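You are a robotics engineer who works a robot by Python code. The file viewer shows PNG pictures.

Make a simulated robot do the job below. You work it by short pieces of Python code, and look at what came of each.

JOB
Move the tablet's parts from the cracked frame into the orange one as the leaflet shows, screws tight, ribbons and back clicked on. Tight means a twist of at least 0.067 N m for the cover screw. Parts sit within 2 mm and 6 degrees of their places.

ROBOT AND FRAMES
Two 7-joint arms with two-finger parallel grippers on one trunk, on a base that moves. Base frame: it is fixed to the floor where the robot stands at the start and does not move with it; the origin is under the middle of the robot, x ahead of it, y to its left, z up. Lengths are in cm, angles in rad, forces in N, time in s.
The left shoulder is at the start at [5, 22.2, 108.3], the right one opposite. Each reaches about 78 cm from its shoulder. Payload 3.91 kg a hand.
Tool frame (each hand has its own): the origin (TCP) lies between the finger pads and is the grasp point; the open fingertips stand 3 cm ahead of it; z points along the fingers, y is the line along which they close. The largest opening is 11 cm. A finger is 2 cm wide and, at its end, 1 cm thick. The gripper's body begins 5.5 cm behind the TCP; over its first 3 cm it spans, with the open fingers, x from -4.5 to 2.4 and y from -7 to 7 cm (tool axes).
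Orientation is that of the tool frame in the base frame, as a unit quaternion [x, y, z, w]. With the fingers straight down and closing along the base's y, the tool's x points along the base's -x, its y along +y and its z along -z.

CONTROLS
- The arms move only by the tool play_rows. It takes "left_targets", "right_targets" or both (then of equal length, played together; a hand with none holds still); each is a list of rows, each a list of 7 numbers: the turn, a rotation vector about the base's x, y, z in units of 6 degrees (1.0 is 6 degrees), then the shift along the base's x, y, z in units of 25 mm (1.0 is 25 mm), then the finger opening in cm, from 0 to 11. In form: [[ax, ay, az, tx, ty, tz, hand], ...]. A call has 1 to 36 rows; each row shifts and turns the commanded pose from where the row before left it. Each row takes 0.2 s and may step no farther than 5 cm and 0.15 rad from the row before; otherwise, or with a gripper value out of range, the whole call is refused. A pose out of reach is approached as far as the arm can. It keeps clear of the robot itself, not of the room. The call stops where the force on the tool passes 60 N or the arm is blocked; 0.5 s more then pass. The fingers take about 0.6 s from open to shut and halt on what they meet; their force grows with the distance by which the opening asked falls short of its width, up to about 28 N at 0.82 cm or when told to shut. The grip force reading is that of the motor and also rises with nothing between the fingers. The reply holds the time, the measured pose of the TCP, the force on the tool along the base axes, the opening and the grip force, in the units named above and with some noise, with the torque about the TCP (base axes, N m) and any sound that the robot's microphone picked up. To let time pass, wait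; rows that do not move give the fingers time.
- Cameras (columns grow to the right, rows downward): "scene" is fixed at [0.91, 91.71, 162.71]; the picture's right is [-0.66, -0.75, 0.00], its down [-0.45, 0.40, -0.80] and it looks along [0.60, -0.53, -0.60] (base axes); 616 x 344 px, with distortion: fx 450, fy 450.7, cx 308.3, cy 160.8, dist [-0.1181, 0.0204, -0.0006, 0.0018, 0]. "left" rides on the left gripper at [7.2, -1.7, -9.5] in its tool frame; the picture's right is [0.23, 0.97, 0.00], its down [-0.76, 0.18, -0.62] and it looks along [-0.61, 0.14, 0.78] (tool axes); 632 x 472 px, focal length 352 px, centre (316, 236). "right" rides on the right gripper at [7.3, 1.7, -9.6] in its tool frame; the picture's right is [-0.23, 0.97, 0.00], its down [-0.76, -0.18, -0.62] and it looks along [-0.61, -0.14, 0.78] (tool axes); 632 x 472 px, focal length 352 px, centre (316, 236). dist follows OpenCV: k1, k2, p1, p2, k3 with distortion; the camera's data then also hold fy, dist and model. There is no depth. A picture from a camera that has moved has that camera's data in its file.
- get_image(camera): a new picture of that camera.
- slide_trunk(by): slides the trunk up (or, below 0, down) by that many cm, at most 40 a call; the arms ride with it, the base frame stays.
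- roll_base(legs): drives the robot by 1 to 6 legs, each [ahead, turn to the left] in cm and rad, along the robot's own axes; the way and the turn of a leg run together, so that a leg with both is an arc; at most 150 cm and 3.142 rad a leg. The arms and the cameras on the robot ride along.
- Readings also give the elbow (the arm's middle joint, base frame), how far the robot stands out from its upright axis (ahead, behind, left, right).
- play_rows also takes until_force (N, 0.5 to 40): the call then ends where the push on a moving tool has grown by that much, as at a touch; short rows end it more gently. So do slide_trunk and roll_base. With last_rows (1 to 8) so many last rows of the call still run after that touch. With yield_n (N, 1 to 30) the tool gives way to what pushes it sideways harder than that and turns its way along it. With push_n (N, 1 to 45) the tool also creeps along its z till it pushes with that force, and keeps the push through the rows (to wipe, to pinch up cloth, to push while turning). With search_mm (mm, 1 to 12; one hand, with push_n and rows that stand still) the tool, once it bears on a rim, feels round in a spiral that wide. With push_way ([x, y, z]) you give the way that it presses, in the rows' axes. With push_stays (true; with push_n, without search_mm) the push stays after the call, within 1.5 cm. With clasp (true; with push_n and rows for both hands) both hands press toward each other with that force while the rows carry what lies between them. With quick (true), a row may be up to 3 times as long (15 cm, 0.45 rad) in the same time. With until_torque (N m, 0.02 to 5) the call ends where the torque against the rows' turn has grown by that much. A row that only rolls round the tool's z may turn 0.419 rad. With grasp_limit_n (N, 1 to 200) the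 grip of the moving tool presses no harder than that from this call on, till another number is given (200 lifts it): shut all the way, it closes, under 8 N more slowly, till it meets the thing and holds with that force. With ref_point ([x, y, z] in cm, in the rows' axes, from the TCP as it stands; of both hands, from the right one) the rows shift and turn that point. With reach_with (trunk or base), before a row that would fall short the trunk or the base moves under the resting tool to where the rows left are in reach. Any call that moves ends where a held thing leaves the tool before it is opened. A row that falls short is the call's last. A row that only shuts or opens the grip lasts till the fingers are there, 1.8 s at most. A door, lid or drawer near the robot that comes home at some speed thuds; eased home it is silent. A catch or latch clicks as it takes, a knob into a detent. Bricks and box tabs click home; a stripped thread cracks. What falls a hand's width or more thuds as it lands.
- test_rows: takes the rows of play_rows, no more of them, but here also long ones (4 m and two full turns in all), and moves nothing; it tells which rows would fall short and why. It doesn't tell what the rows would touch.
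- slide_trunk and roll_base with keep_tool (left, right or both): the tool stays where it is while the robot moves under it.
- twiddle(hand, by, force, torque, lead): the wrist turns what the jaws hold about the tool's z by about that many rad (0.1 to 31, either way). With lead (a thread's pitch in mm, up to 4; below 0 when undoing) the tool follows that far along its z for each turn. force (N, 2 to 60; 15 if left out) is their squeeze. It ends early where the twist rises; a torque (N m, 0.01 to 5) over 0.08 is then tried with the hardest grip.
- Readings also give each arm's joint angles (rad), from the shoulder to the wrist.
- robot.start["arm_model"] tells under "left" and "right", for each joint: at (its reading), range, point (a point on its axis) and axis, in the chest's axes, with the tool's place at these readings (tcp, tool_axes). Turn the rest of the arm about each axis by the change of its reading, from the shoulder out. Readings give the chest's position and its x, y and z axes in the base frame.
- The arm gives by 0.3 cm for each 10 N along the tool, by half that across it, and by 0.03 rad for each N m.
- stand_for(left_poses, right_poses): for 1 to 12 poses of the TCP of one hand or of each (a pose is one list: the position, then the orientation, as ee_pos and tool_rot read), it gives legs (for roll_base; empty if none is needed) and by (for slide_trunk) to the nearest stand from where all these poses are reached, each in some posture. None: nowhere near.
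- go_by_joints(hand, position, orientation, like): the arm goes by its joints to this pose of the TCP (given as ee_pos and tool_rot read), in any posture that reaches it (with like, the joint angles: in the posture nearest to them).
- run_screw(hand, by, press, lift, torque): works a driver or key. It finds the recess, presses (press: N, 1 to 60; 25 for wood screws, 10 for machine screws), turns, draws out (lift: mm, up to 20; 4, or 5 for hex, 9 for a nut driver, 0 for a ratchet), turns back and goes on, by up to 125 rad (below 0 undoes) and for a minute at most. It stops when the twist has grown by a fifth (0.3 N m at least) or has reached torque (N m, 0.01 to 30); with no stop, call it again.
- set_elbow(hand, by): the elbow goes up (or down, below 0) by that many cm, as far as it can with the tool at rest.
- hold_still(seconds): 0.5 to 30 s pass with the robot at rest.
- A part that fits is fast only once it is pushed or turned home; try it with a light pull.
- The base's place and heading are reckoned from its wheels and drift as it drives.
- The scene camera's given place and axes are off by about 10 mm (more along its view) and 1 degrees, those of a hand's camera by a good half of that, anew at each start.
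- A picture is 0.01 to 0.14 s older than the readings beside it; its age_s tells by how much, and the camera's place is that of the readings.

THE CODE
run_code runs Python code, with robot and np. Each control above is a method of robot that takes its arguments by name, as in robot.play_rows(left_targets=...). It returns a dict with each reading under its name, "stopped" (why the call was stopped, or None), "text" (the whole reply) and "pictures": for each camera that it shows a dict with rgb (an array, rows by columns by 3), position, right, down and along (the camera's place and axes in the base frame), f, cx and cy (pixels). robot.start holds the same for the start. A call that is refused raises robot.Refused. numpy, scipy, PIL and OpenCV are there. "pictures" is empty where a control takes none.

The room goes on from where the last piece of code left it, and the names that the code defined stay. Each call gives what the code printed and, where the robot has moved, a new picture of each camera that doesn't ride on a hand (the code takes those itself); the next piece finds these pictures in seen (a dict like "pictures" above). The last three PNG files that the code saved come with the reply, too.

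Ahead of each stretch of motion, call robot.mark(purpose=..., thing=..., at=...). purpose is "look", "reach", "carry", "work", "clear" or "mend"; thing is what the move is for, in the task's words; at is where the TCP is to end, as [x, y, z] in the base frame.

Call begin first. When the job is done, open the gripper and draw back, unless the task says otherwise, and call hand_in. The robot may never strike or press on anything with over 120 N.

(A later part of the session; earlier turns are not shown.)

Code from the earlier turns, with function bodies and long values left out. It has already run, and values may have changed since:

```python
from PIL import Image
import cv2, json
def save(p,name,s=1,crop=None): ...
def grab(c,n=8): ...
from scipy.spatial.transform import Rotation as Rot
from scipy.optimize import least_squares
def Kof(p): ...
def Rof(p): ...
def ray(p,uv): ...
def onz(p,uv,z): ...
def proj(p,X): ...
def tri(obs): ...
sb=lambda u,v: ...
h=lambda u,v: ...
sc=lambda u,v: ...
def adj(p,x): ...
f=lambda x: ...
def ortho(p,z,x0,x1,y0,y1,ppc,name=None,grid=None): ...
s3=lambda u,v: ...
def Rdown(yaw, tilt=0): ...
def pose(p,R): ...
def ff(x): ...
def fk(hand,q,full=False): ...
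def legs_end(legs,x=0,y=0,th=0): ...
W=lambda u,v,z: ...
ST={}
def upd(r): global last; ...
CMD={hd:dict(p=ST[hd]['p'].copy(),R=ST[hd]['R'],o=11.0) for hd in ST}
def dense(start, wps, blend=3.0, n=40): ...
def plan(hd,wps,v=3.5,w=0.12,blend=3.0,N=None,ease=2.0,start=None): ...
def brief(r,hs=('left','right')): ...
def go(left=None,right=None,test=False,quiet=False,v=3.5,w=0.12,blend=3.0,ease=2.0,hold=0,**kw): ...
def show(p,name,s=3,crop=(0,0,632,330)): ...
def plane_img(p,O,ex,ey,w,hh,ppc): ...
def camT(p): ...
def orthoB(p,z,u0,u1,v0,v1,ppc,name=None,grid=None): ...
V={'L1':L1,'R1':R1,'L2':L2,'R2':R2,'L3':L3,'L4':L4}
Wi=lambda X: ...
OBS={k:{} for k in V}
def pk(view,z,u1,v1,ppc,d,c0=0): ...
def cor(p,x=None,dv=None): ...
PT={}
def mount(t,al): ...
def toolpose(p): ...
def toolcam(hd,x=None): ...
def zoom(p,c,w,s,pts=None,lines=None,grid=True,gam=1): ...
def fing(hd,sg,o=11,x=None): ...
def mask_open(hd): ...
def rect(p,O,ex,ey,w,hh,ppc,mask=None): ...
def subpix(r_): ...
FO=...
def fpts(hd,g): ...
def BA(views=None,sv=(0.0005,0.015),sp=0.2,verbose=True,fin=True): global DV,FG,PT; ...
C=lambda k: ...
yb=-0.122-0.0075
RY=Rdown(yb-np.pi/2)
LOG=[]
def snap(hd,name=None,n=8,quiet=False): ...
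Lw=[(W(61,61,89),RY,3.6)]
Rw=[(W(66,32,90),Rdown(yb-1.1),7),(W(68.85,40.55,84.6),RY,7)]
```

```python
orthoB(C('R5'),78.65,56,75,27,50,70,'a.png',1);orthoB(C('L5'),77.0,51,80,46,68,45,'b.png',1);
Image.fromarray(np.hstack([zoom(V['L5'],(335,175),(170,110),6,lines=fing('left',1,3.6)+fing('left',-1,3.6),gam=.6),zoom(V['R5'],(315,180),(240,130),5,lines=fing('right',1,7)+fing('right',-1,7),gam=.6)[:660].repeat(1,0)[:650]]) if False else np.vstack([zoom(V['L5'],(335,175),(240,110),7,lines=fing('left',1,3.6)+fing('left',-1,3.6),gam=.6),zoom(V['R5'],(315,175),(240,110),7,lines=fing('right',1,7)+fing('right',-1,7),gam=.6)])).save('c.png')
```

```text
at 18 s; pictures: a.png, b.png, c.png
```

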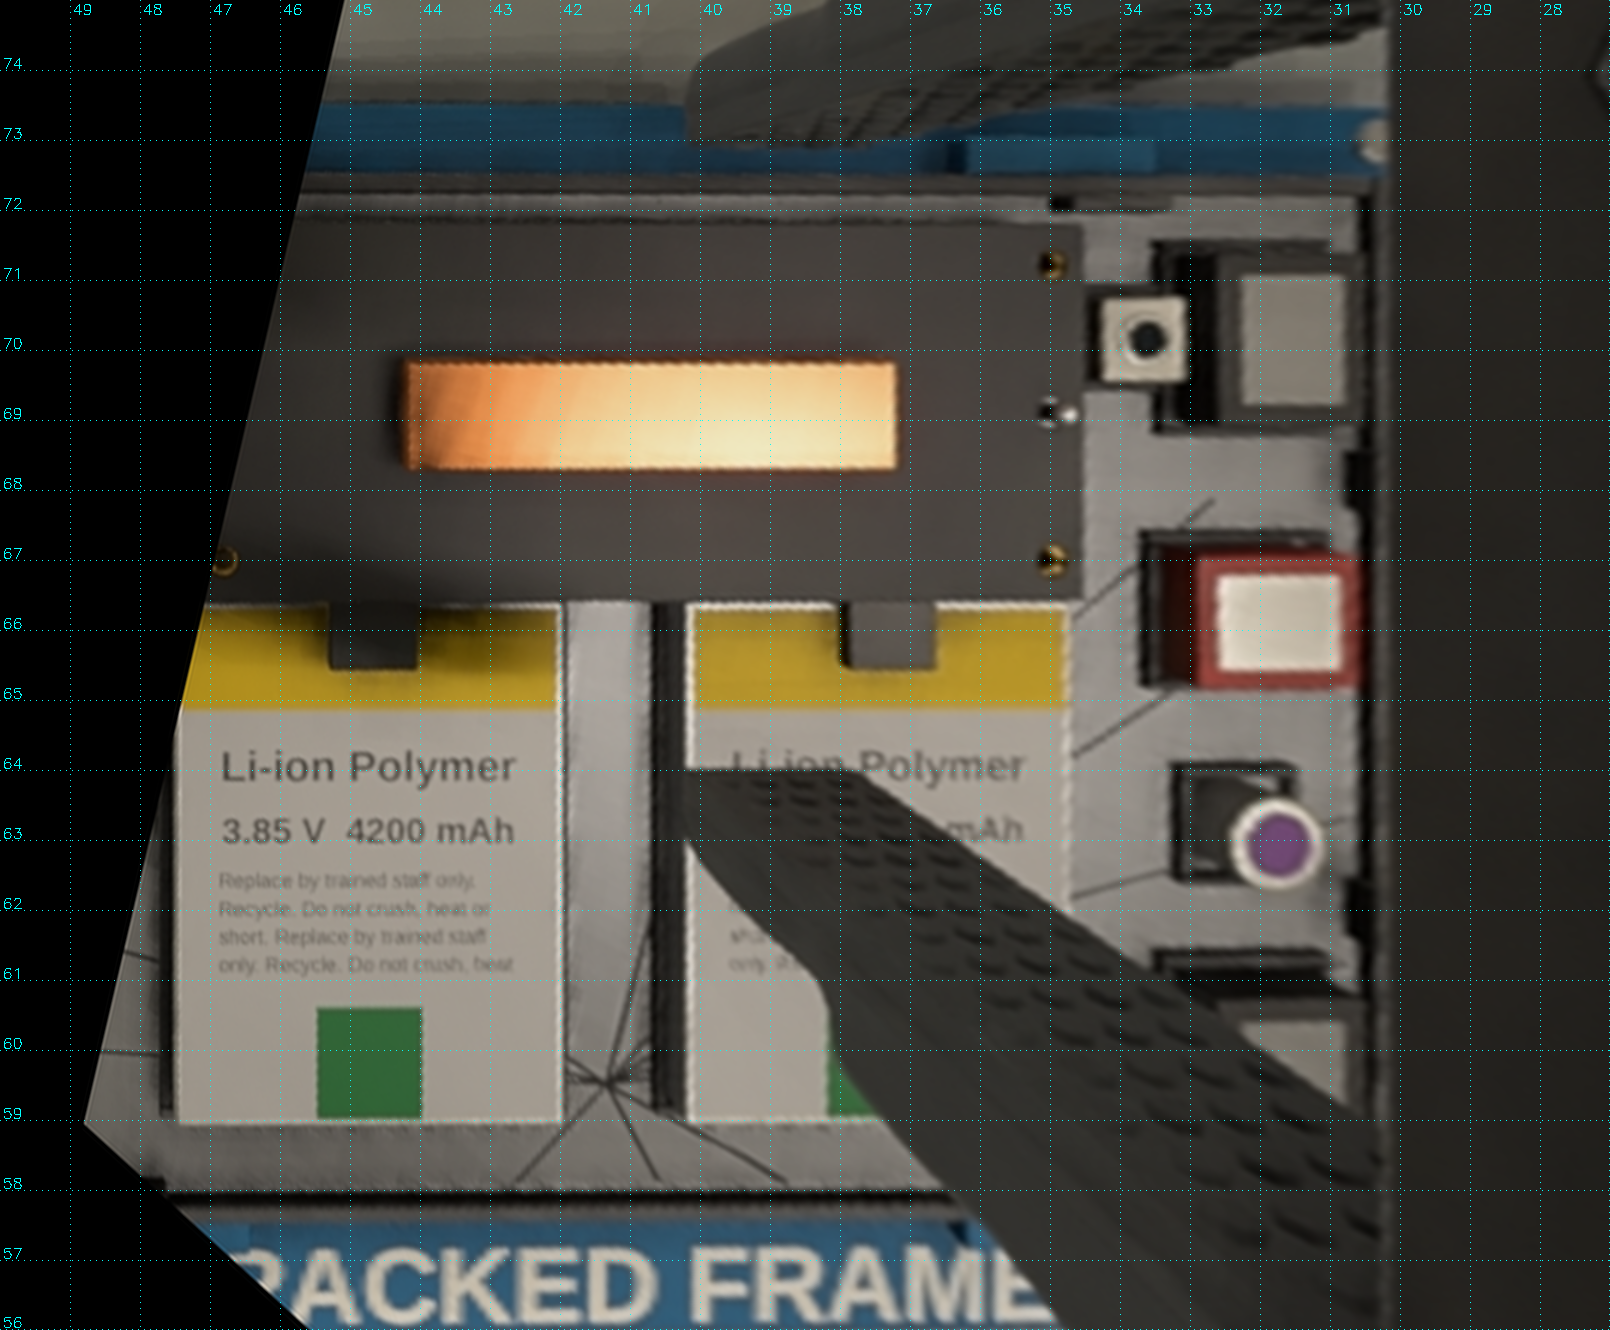

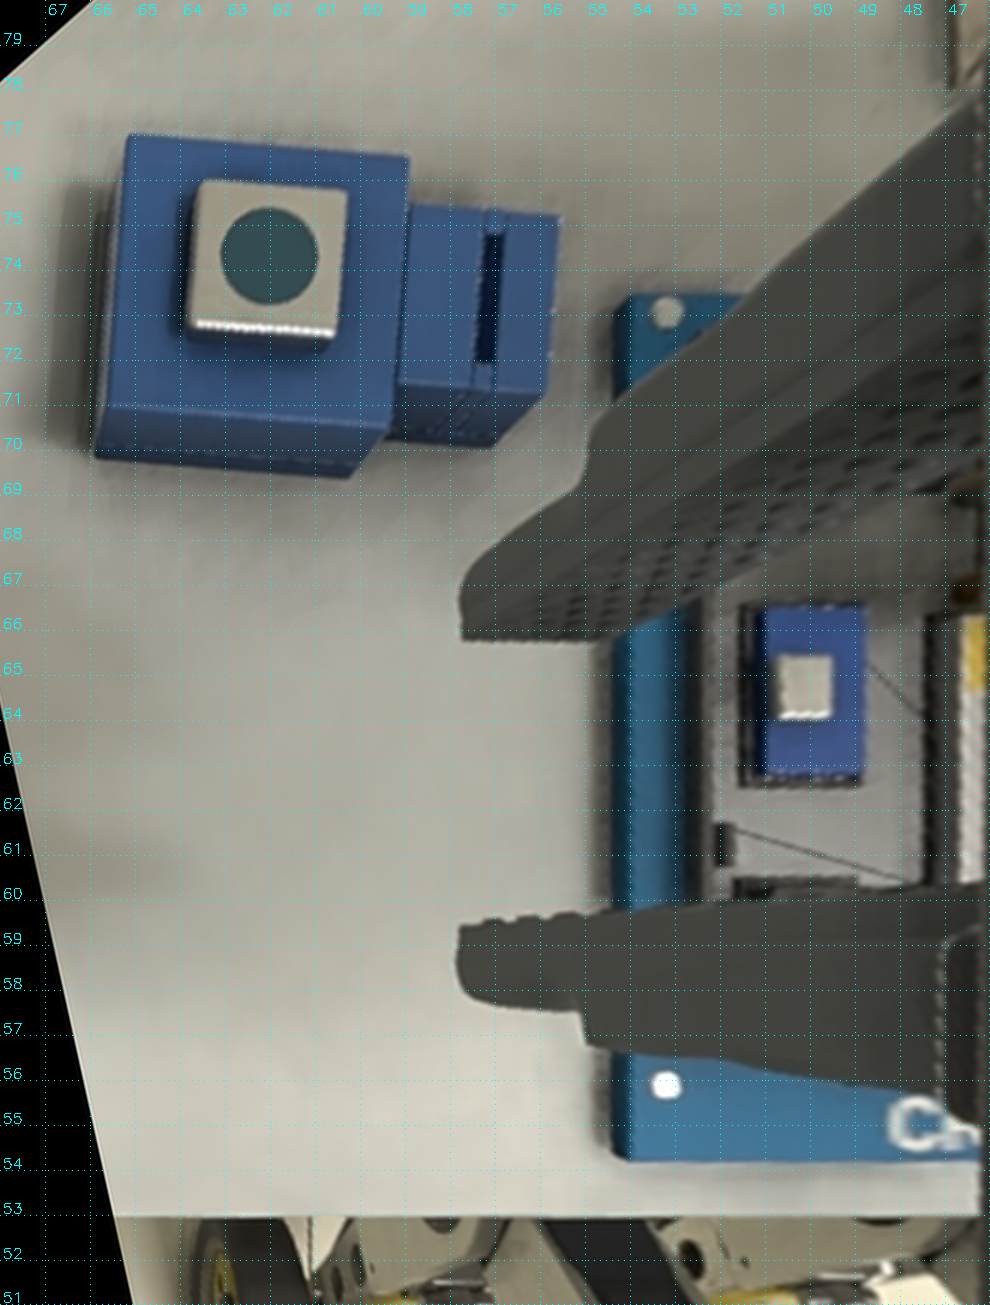

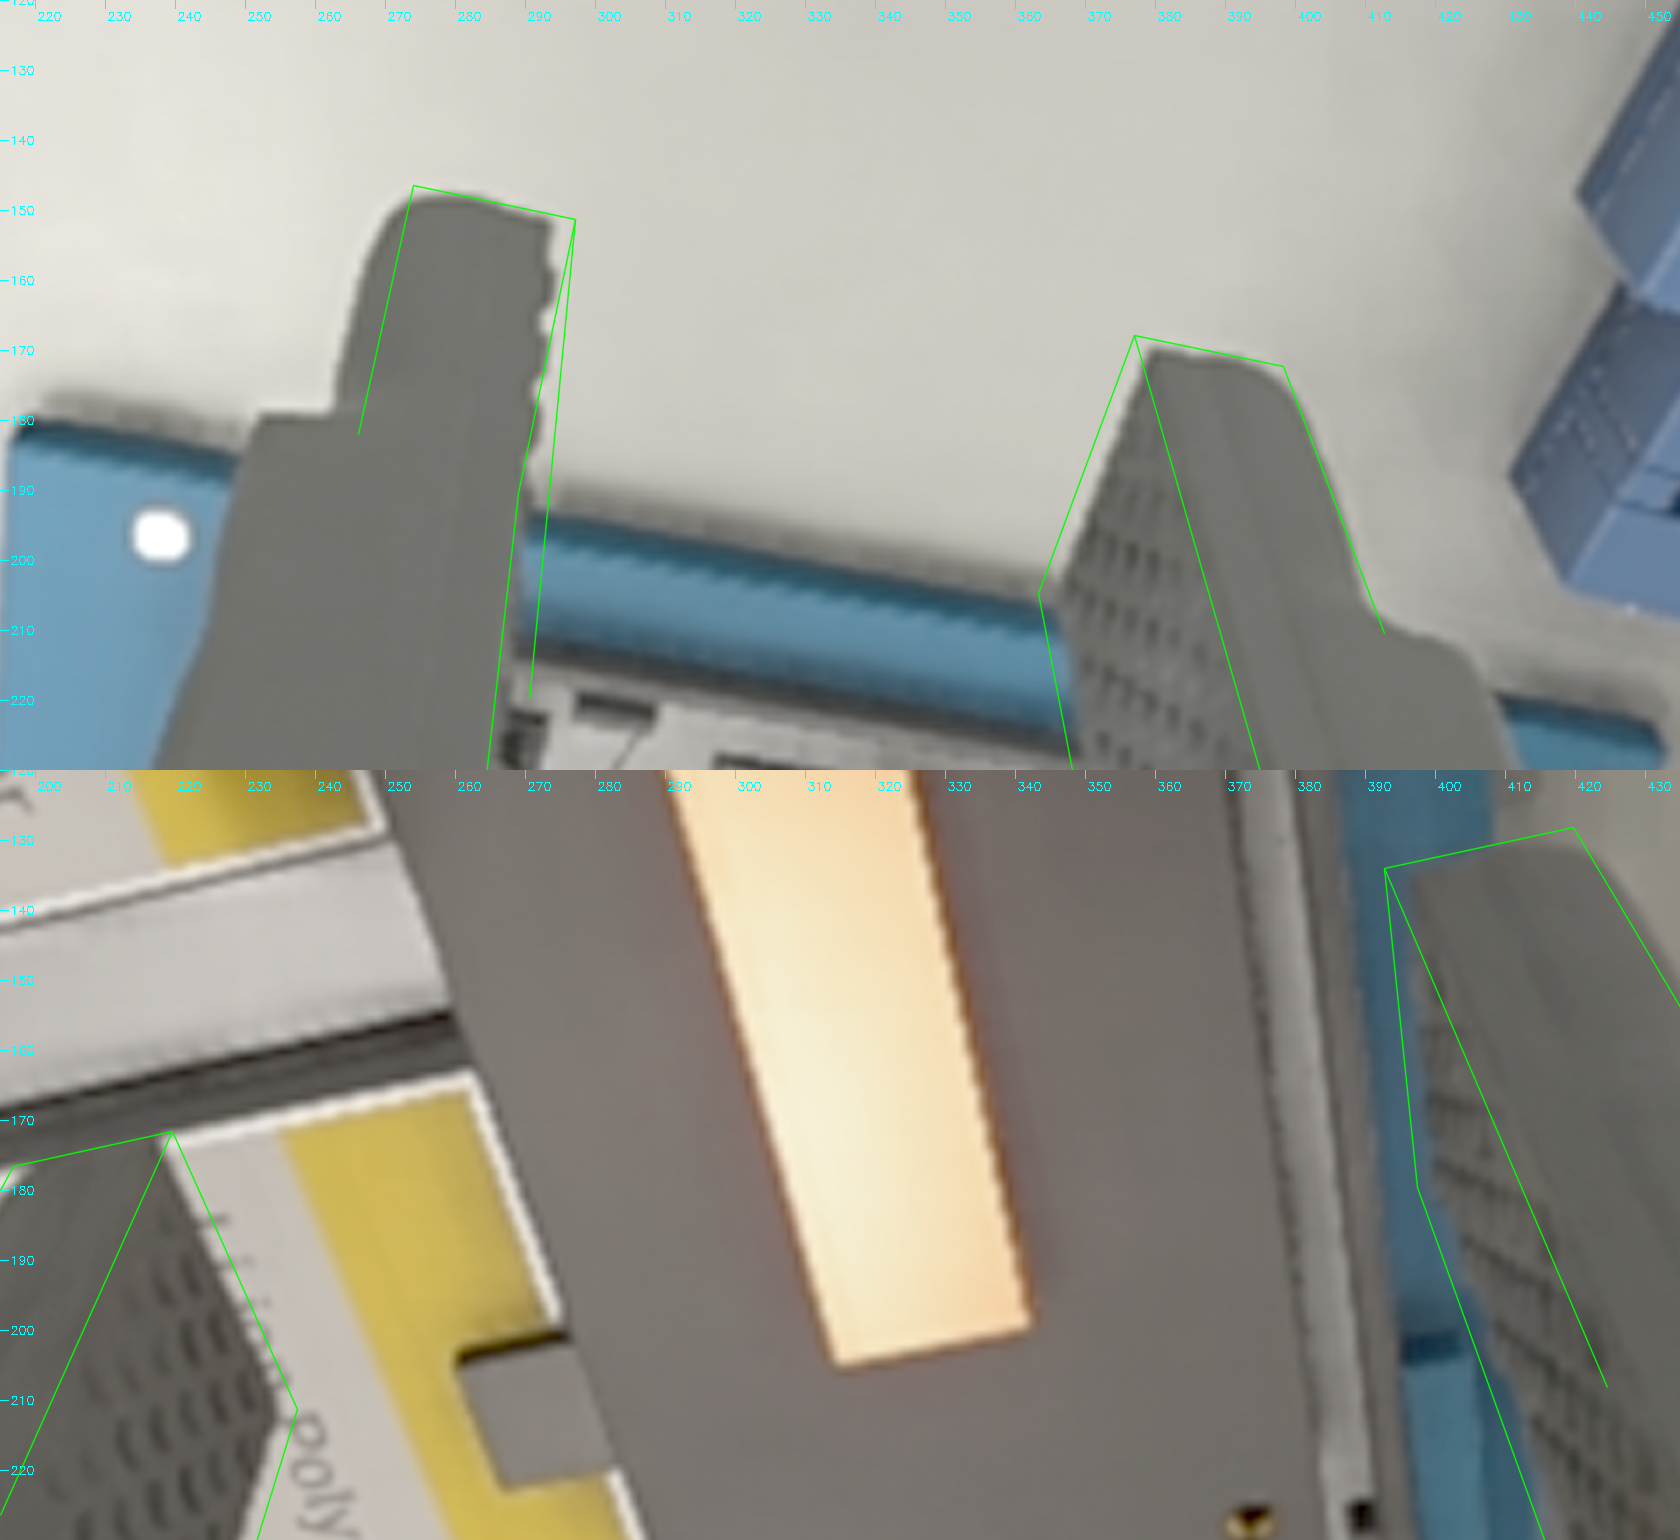

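```python
def pk(view,z,u1,v1,ppc,d,c0=0,r0=0):
    for n,(c,r_) in d.items():
        OBS[view][n]=proj(C(view),W(u1-(r_-r0)/ppc,v1-(c-c0)/ppc,z))[0]
pk('R5',78.65,75,50,70,dict(hFR=(1052,265),hNR=(1052,560),hNL=(222,561),white=(1147,339),sFR=(1293,340),red=(1279,622),mot=(1278,844),barFL=(404,363),barFR=(896,363),liL=(368.5,767),grL=(370,1063),crack=(609,1083),ribR=(893,669),ribL=(375,669)))
pk('L4',78.15,75,54,68,dict(grL=(661,1076),crack=(914,1142),ribL=(660,668)))
pk('L5',77.0,80,68,45,dict(cFL=(668,313),cNL=(666,1085),blue=(804,685)))
FO['left']+=[((1,-1,3.6),(294,151.5)),((1,1,3.6),(379.3,169.5)),((-1,1,3.6),(366,205))]
FO['right']+=[((1,-1,7),(215.8,172)),((-1,-1,7),(233.5,212)),((1,1,7),(396,135))]
BA()
for n in PT:
    if not n.startswith('lf'): print(n,Wi(PT[n]),end='; ')
```

```text
left [-0.14 -0.09  0.37] [-0.71  0.62 -1.4 ] sd [0.09 0.06 0.07] [0.03 0.08 0.06]
right [ 0.    0.05 -0.02] [0.29 0.57 0.19] sd [0.09 0.09 0.07] [0.03 0.07 0.07]
finger [0.95 2.79 0.05] [0.01 0.12 0.02] [-0.41  0.56 -0.02  0.58 -0.26  0.25 -0.03 -1.71  1.05 -0.04 -0.71 -0.66 -0.78 -0.53 -2.12  0.28 -1.6   0.04  0.53 -1.29  1.09  0.51  0.39  0.5
  0.29 -0.99 -0.28 -1.43]
L1 25 rms px 0.12 dv [-0.    0.01 -0.01] [-0.01 -0.    0.02] []
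R1 24 rms px 0.25 dv [0.02 0.   0.09] [-0.    0.02  0.02] [('hFL', [-0.2, -0.8])]
L2 18 rms px 0.04 dv [ 0.03  0.03 -0.  ] [-0.01  0.01 -0.02] []
R2 19 rms px 0.12 dv [-0.01 -0.01 -0.03] [ 0.02 -0.02 -0.04] []
L3 27 rms px 0.05 dv [-0.03 -0.03 -0.01] [ 0.01 -0.01  0.01] []
L4 17 rms px 0.14 dv [ 0.04 -0.01  0.02] [ 0.    0.09 -0.  ] []
L5 3 rms px 0.1 dv [-0.   -0.01  0.01] [ 0.01 -0.   -0.  ] []
R5 13 rms px 0.13 dv [-0.01  0.02 -0.01] [-0.02 -0.01 -0.  ] []
barFL [69.79 44.09 78.82]; barFR [69.81 37.14 78.8 ]; blue [64.59 50.8  78.  ]; cFL [73.15 53.01 76.98]; cFR [73.17 28.26 76.9 ]; cNL [55.99 53.02 76.92]; crack [58.55 40.6  77.26]; gold [70.06 48.21 78.24]; grL [59.35 44.42 77.96]; hFL [71.17 46.64 78.43]; hFR [71.19 34.63 78.39]; hNL [66.9  46.64 78.4 ]; hNR [66.91 34.65 78.41]; liL [63.72 44.43 77.91]; mot [62.62 30.98 78.04]; nFL [73.18 25.09 76.89]; nFR [73.29  0.28 76.81]; pFLc [70.1  22.49 77.28]; pFRc [70.08  2.96 77.39]; pGo [70.04 20.25 77.42]; pMot [62.66  2.99 77.3 ]; pWh [70.07  5.16 77.4 ]; postFL [71.04 18.71 78.5 ]; postFR [71.08  6.82 78.42]; postNL [66.84 18.7  78.47]; postNR [66.87  6.79 78.37]; red [65.9  30.96 78.02]; ribL [65.28 44.39 78.2 ]; sFL [70.09 50.42 78.08]; sFR [70.09 30.85 78.11]; sc1 [67.39 -4.32 77.73]; sc2 [64.39 -4.31 77.73]; sc3 [61.39 -4.32 77.73]; white [70.09 33.04 78.15];
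at 18 s; pictures: none, as the robot has not moved
```

```python
r=go(right=[(W(69.0,40.58,81.05),RY,6.0)],v=1.2,until_force=4)
snap('right','R6')
show(V['R6'],'right.png')
```

```text
right p [73.61 31.26 80.9 ] err [-0.05 -0.07 -0.15] rot(deg) [-0.08  0.09  0.04] F [-0.5, -0.3, 0.5] T [-0.02, 0.03, 0.0] open 6.0 gf 0.7
  t 19.6 stopped: None ["right joints allow a turn about the tool's z of: [2.967, -2.967]"]
right pic pose [69.06 40.68 80.87] pic-cmd [ 0.06  0.1  -0.18] [-0.12  0.11  0.02] read-pic [-0.11 -0.18  0.03] [ 0.04 -0.04  0.02]
at 20 s; pictures: scene, right.png
```

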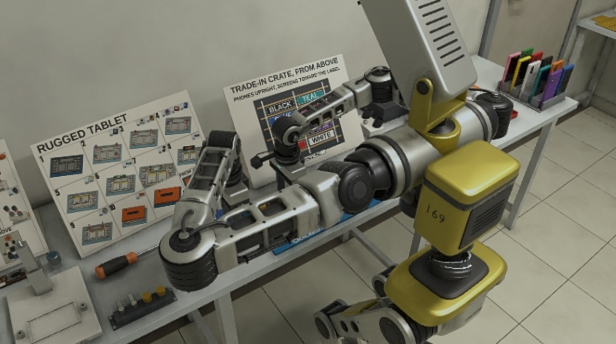

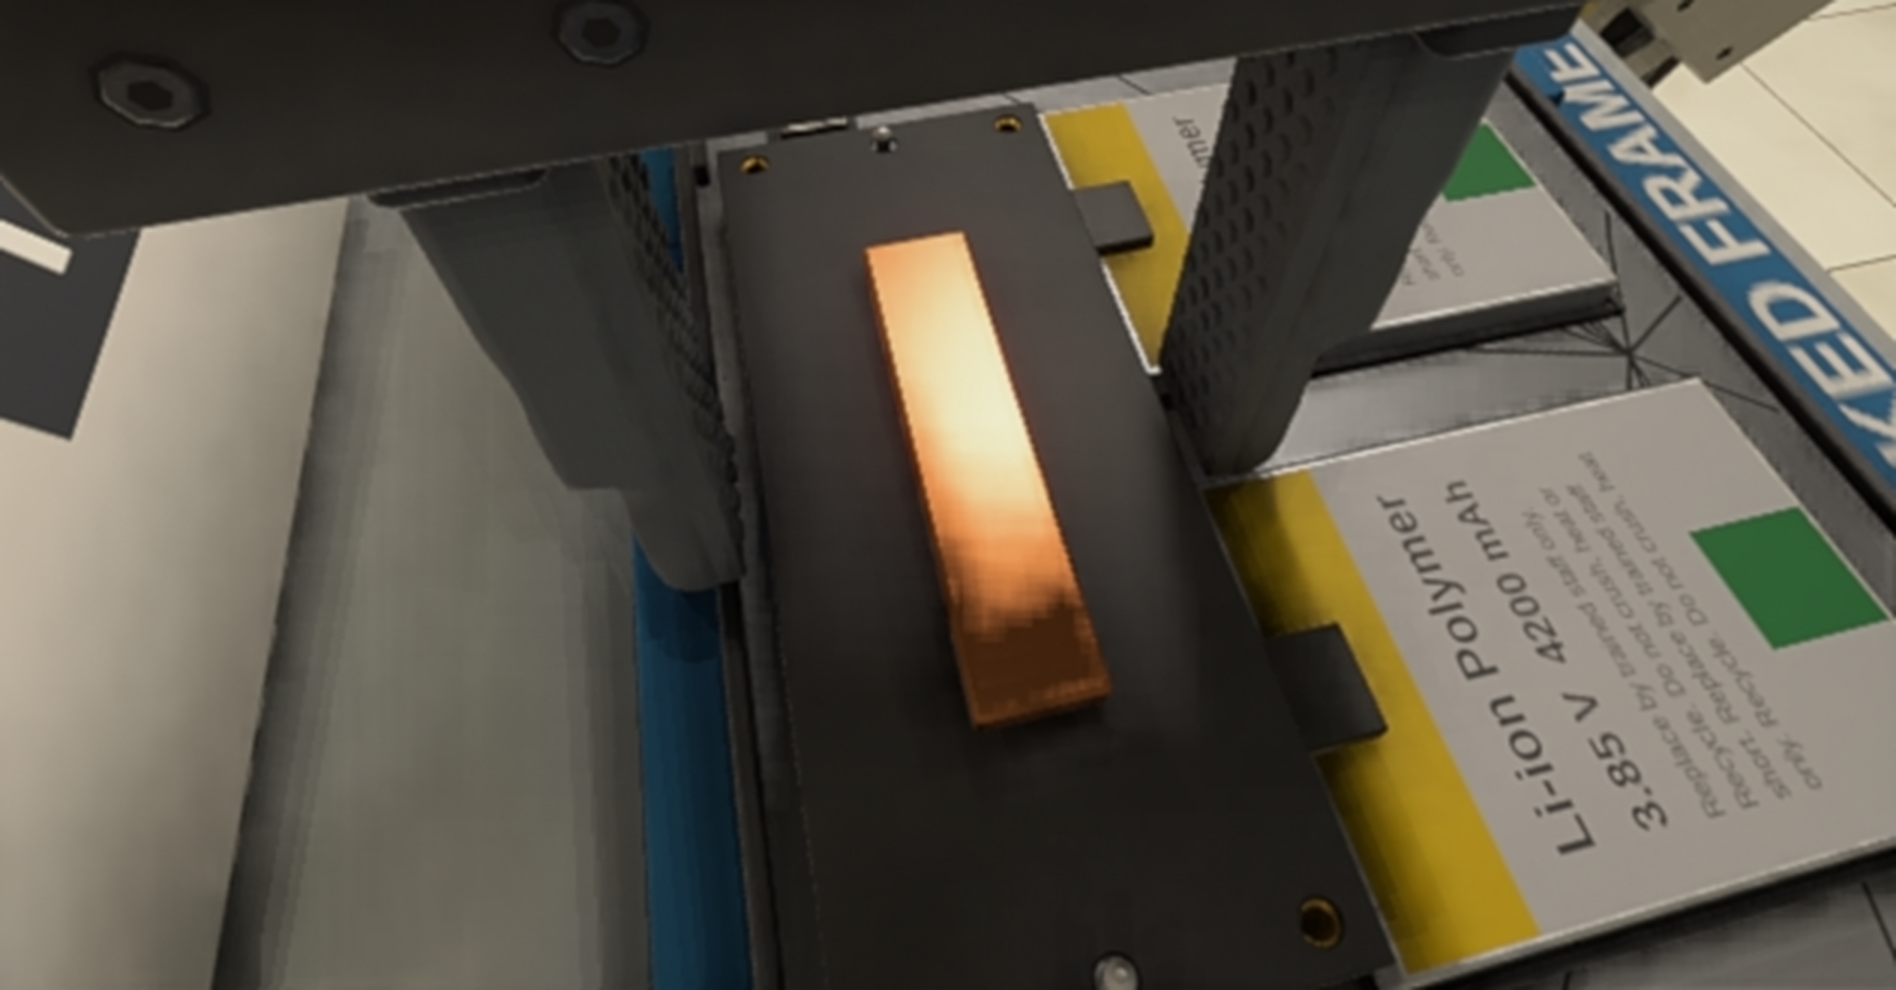

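```python
def patch(p,X,w,ppc=40):
    return rect(p,X+W(w/2,w/2,0),W(0,-1,0),W(-1,0,0),w+1/ppc*.5+1e-6,w+1/ppc*.5+1e-6,ppc)
def match(ref,view,X,w=1.2,sr=0.5,ppc=40,blur=1.5):
    # where does the patch around X in ref lie in view (horizontal plane through X)?
    T,m1=patch(ref,X,w,ppc);S,m2=patch(view,X,w+2*sr,ppc)
    if m1.min()==0 or m2.mean()<.9: return None,0
    T=cv2.GaussianBlur(T,(0,0),blur);S=cv2.GaussianBlur(S,(0,0),blur)
    q,mx=subpix(cv2.matchTemplate(S,T,cv2.TM_CCOEFF_NORMED))
    if q is None: return None,mx
    d=q/ppc-sr
    return X+W(-d[1],-d[0],0),mx
for nm,X in [('grL',PT['grL']),('liL',PT['liL']),('hNL',PT['hNL']),('hNR',PT['hNR']),('hFR',PT['hFR']),('crack',PT['crack']),('ribL',PT['ribL']),('barFR',PT['barFR']),('t1',W(62,45.5,77.93)),('t2',W(62,43,77.93))]:
    Y,mx=match(C('R5'),C('R6'),X,w=2.2 if nm=='grL' else 1.0)
    print(nm,None if Y is None else Wi(Y-X),round(mx,2))
    if Y is not None and mx>.85:
        if nm not in OBS['R5']: OBS['R5'][nm]=proj(C('R5'),X)[0]
        OBS['R6'][nm]=proj(C('R6'),Y)[0]+OBS['R5'][nm]-proj(C('R5'),X)[0]
def pnp(k,sv=(0.01,0.5)):
    ns=[n for n in OBS[k] if n in PT];X=np.array([PT[n] for n in ns]);uv=np.array([OBS[k][n] for n in ns])
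    s=least_squares(lambda x:np.r_[((proj(cor(V[k],None,x),X)-uv)/.2).ravel(),x[:3]/sv[0],x[3:]/sv[1]],np.zeros(6),loss='soft_l1')
    print(k,'rot',np.degrees(Wi(s.x[:3])),'shift',Wi(s.x[3:]),'rms',np.sqrt((s.fun[:-6]**2).mean())*.2);return s.x
pnp('R6');pnp('R5');
```

```text
grL None 0
liL [0.03 0.03 0.  ] 0.98
hNL None 0
hNR [0.05 0.15 0.  ] 0.89
hFR [-0.03  0.16  0.  ] 0.72
crack [0.08 0.06 0.  ] 0.98
ribL [0.03 0.04 0.  ] 1.0
barFR [-0.01  0.12  0.  ] 0.99
t1 [0.05 0.02 0.  ] 0.99
t2 [0.06 0.04 0.  ] 0.98
R6 rot [-0.12 -0.05 -0.07] shift [0.02 0.01 0.11] rms 0.22730475509578374
R5 rot [-0.05  0.09 -0.03] shift [ 0.   -0.   -0.02] rms 0.1174945338136017
at 20 s; pictures: none, as the robot has not moved
```

```python
def grip(hd,o,lim=None,n=1,quiet=False):
    kw={} if lim is None else dict(grasp_limit_n=lim)
    r=robot.play_rows(**{hd+'_targets':[[0,0,0,0,0,0,o]]*n},**kw);upd(r);CMD[hd]['o']=o
    if not quiet: brief(r,[hd])
    return r
grip('right',4.4,14)
snap('right','R7')
for nm,X in [('liL',PT['liL']),('hNR',PT['hNR']),('crack',PT['crack']),('ribL',PT['ribL']),('barFR',PT['barFR']),('barFL',PT['barFL'])]:
    a,b=C('R6'),dict(C('R6'),rgb=V['R7']['rgb'])
    Y,mx=match(a,b,X,w=1.0);print(nm,None if Y is None else Wi(Y-X),round(mx,2))
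```

```text
right p [73.6  31.26 80.9 ] err [-0.06 -0.07 -0.15] rot(deg) [-0.08  0.09  0.04] F [0.2, -0.9, -0.2] T [-0.03, -0.02, 0.02] open 5.44 gf 12.5
  t 20.2 stopped: None ["right joints allow a turn about the tool's z of: [2.967, -2.967]"]
right pic pose [69.05 40.68 80.88] pic-cmd [ 0.05  0.1  -0.17] [-0.12  0.13  0.03] read-pic [-0.11 -0.18  0.02] [ 0.03 -0.06  0.01]
liL [ 0.01 -0.    0.  ] 0.99
hNR [ 0.01 -0.01  0.  ] 0.99
crack [ 0.01 -0.    0.  ] 0.99
ribL [0.01 0.01 0.  ] 1.0
barFR [ 0.01 -0.01  0.  ] 1.0
barFL [ 0.01 -0.    0.  ] 1.0
at 20 s; pictures: scene
```

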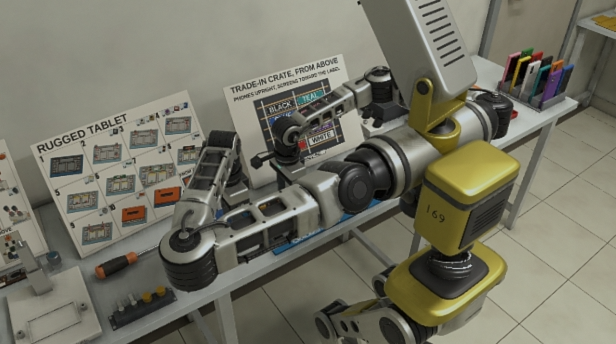

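```python
COV=dict(cmd=Wi(CMD['right']['p']).copy(),view='R7')
robot.mark(purpose='carry',thing='cover',at=W(58,-19,97).tolist())
r=go(right=[(W(69.0,40.58,83.2),RY,4.4)],v=1.0,ease=1)
snap('right','R8')
show(V['R8'],'right.png')
```

```text
right p [73.75 31.33 83.05] err [ 0.09  0.   -0.15] rot(deg) [-0.08  0.09  0.04] F [-0.8, 0.8, 0.5] T [0.0, 0.0, 0.01] open 5.44 gf 12.6
  t 21.5 stopped: None ["right joints allow a turn about the tool's z of: [2.967, -2.967]"]
right pic pose [69.2  40.77 83.09] pic-cmd [ 0.2   0.19 -0.11] [-0.07  0.16  0.07] read-pic [-0.12 -0.17 -0.04] [-0.01 -0.09 -0.03]
at 21 s; pictures: scene, right.png
```

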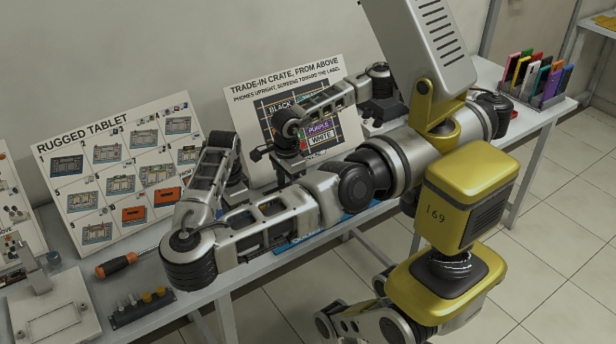

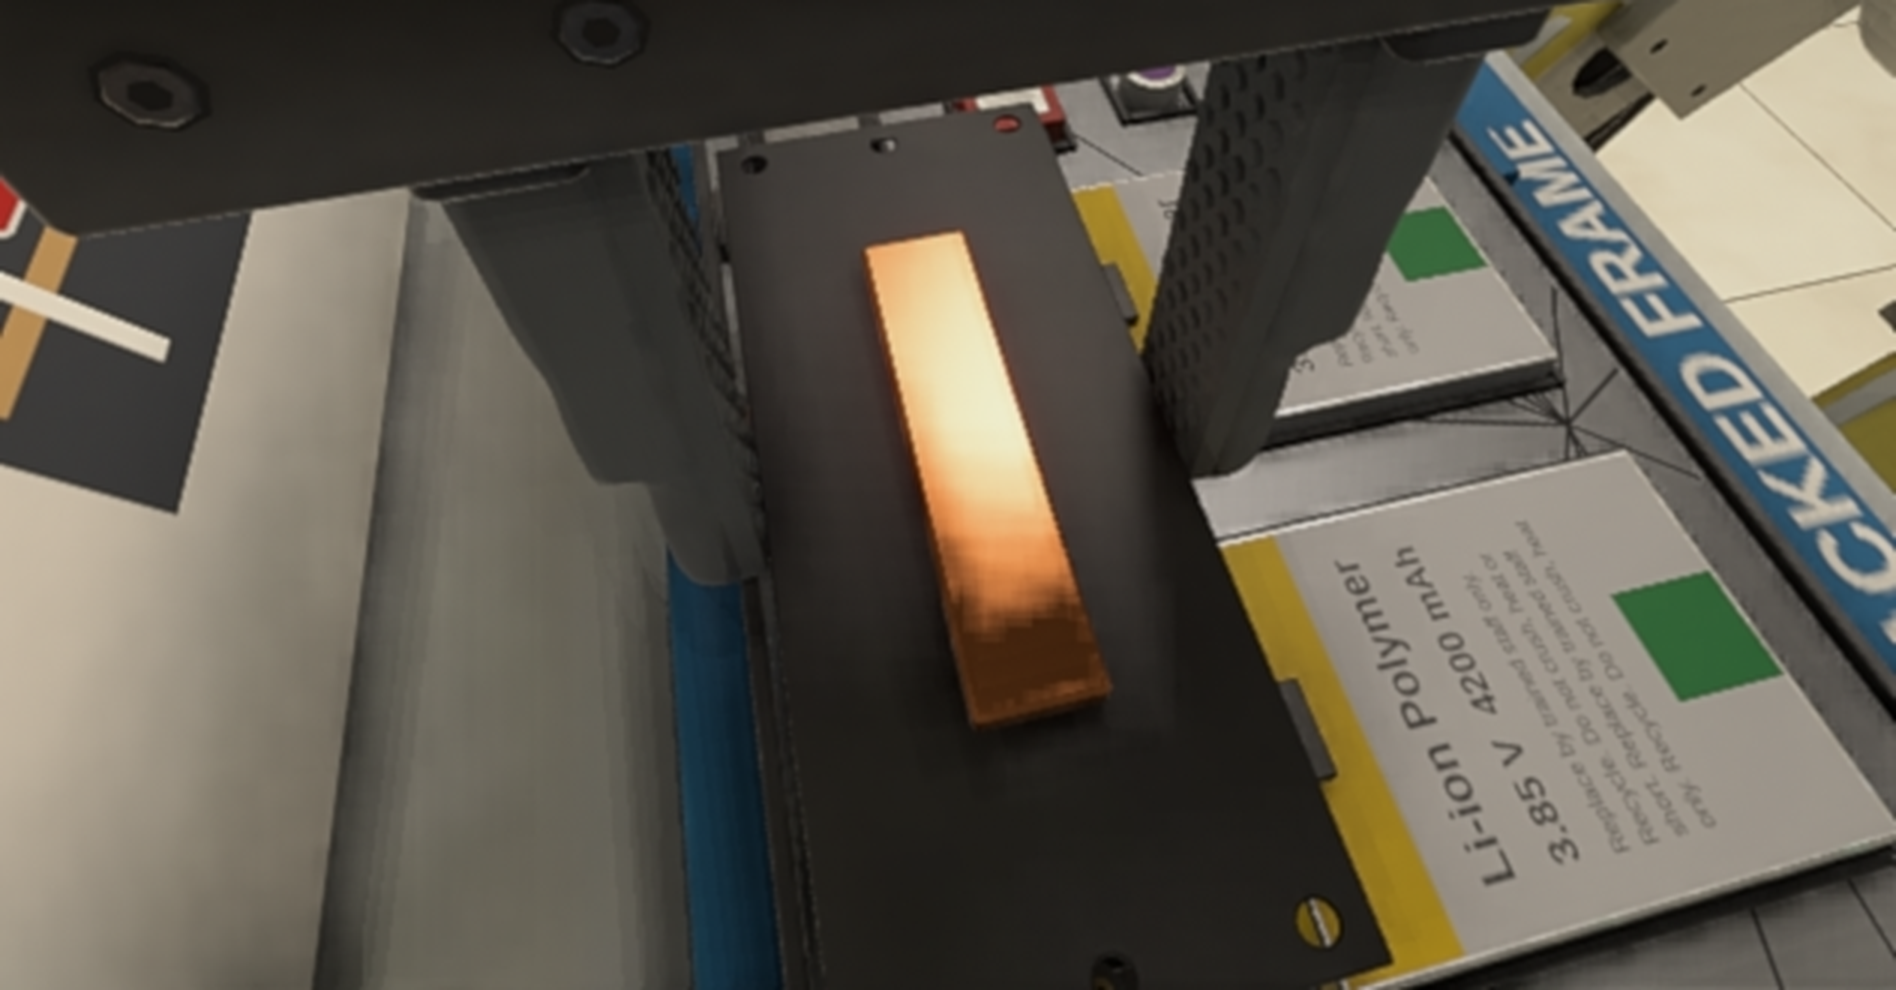

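```python
feat=[W(63.72,44.43,77.93),PT['crack'],W(62,45.5,77.93),W(62,43,77.93),W(61,45.5,77.93),W(60.2,43.7,77.93),W(60.2,45.1,77.93),W(58.6,43.7,77.93),W(58.5,41.7,77.93),W(60.2,37.6,77.93),W(58.6,39.4,77.93),W(63.8,46,77.93),W(63.8,42.7,77.93)]
def relpose(k,ref,feat,w=1.0,sv=(0.004,0.5)):
    X=[];uv=[]
    for F in feat:
        Y,mx=match(C(ref),C(k),F,w=w)
        if Y is not None and mx>.9: X.append(F);uv.append(proj(C(k),Y)[0])
    X=np.array(X);uv=np.array(uv)
    s=least_squares(lambda x:np.r_[((proj(cor(V[k],None,x),X)-uv)/.2).ravel(),x[:3]/sv[0],x[3:]/sv[1]],np.zeros(6),loss='soft_l1')
    q=cor(V[k],None,s.x);tp=V[k]['position']+s.x[3:]+Rot.from_rotvec(s.x[:3]).apply(V[k]['tp']-V[k]['position'])
    print(k,len(X),'rot',np.degrees(Wi(s.x[:3])),'tcp',Wi(tp),'vs pic',Wi(tp-V[k]['tp']),'rms',np.sqrt((s.fun[:-6]**2).mean())*.2);return s.x
for k in ['R6','R7','R8']: relpose(k,'R5',feat)
print(Wi(V['R5']['tp']));print(last['text'])
```

```text
R6 13 rot [-0.26  0.1  -0.09] tcp [69.06 40.67 80.95] vs pic [-0.   -0.01  0.08] rms 0.3938639246211333
R7 12 rot [-0.24  0.   -0.07] tcp [69.07 40.68 80.98] vs pic [0.01 0.   0.1 ] rms 0.2110845926078688
R8 12 rot [-0.25 -0.05 -0.1 ] tcp [69.15 40.72 83.15] vs pic [-0.05 -0.05  0.05] rms 0.11313241421726
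[68.89 40.61 84.64]
clock: 21.5
left_ee_pos: [68.4, 52.66, 89.15]
left_tool_rot: [0.752, 0.659, 0.0, -0.001]
left_wrist_force: [-0.3, 0.6, -0.2]
left_torque: [-0.01, -0.02, 0.03]
left_opening: 3.66
left_grasp_force: 0.0
left_joint angles: [-0.478, 1.527, 0.494, 2.323, 1.552, -1.609, -0.86]
left_elbow: [48.0, 72.86, 107.01]
right_ee_pos: [73.75, 31.33, 83.05]
right_tool_rot: [0.751, 0.66, -0.001, 0.0]
right_wrist_force: [-0.8, 0.8, 0.5]
right_torque: [0.0, 0.0, 0.01]
right_opening: 5.44
right_grasp_force: 12.6
right_joint angles: [1.545, -0.194, -1.752, 1.339, -1.553, 1.395, -0.021]
right_elbow: [67.48, 3.44, 107.26]
right joints allow a turn about the tool's z of: [2.967, -2.967]
trunk travel left (down, up): [-32.5, 15.7]
robot x, y, heading: [35.53, 21.55, -0.113]
stands out: [42.5, 29.3, 58.4, 29.3]
chest position: [35.61, 21.78, 108.02]
chest axes: [[0.9938, -0.1115, 0.0], [0.1115, 0.9938, 0.0], [0.0, 0.0, 1.0]]
at 21 s; pictures: none, as the robot has not moved
```

```python
Rw=[(W(67,30,90),RY,4.4,8),(W(60,-18,96),RY,4.4)]
Lw=[(W(59.17,50.4,85),RY,3.2,1.5),(W(59.17,50.4,82.4),RY,3.2)]
t=go(left=Lw,right=Rw,test=True)
if 'every row' in t['text']:
    robot.mark(purpose='reach',thing='speaker',at=W(59.17,50.4,80.8).tolist())
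    go(left=Lw,right=Rw,v=4)
    snap('left','L6');snap('right','R9')
    show(V['L6'],'left.png');show(V['R9'],'right.png',2)
```

```text
20 rows; every row is in reach
left p [65.15 42.42 82.46] err [-0.03  0.08  0.06] rot(deg) [ 0.16 -0.01 -0.12] F [-1.0, -1.1, -0.2] T [-0.01, 0.01, 0.01] open 3.27 gf 0.1
right p [ 57.18 -25.67  95.86] err [ 0.01 -0.07 -0.14] rot(deg) [-0.08  0.09  0.04] F [-0.2, 0.2, 0.2] T [0.0, 0.0, -0.01] open 5.44 gf 11.6
  t 25.6 stopped: None ["left joints allow a turn about the tool's z of: [2.793, -3.316]", "right joints allow a turn about the tool's z of: [4.189, -1.745]"]
left pic pose [59.19 50.38 82.49] pic-cmd [ 0.02 -0.02  0.09] [ 0.17 -0.05 -0.19] read-pic [-0.06  0.1  -0.03] [-0.01  0.06  0.06]
right pic pose [ 60.03 -17.94  95.93] pic-cmd [ 0.03  0.06 -0.07] [-0.03  0.06  0.  ] read-pic [-0.01 -0.13 -0.07] [-0.05  0.02  0.04]
at 26 s; pictures: scene, left.png, right.png
```

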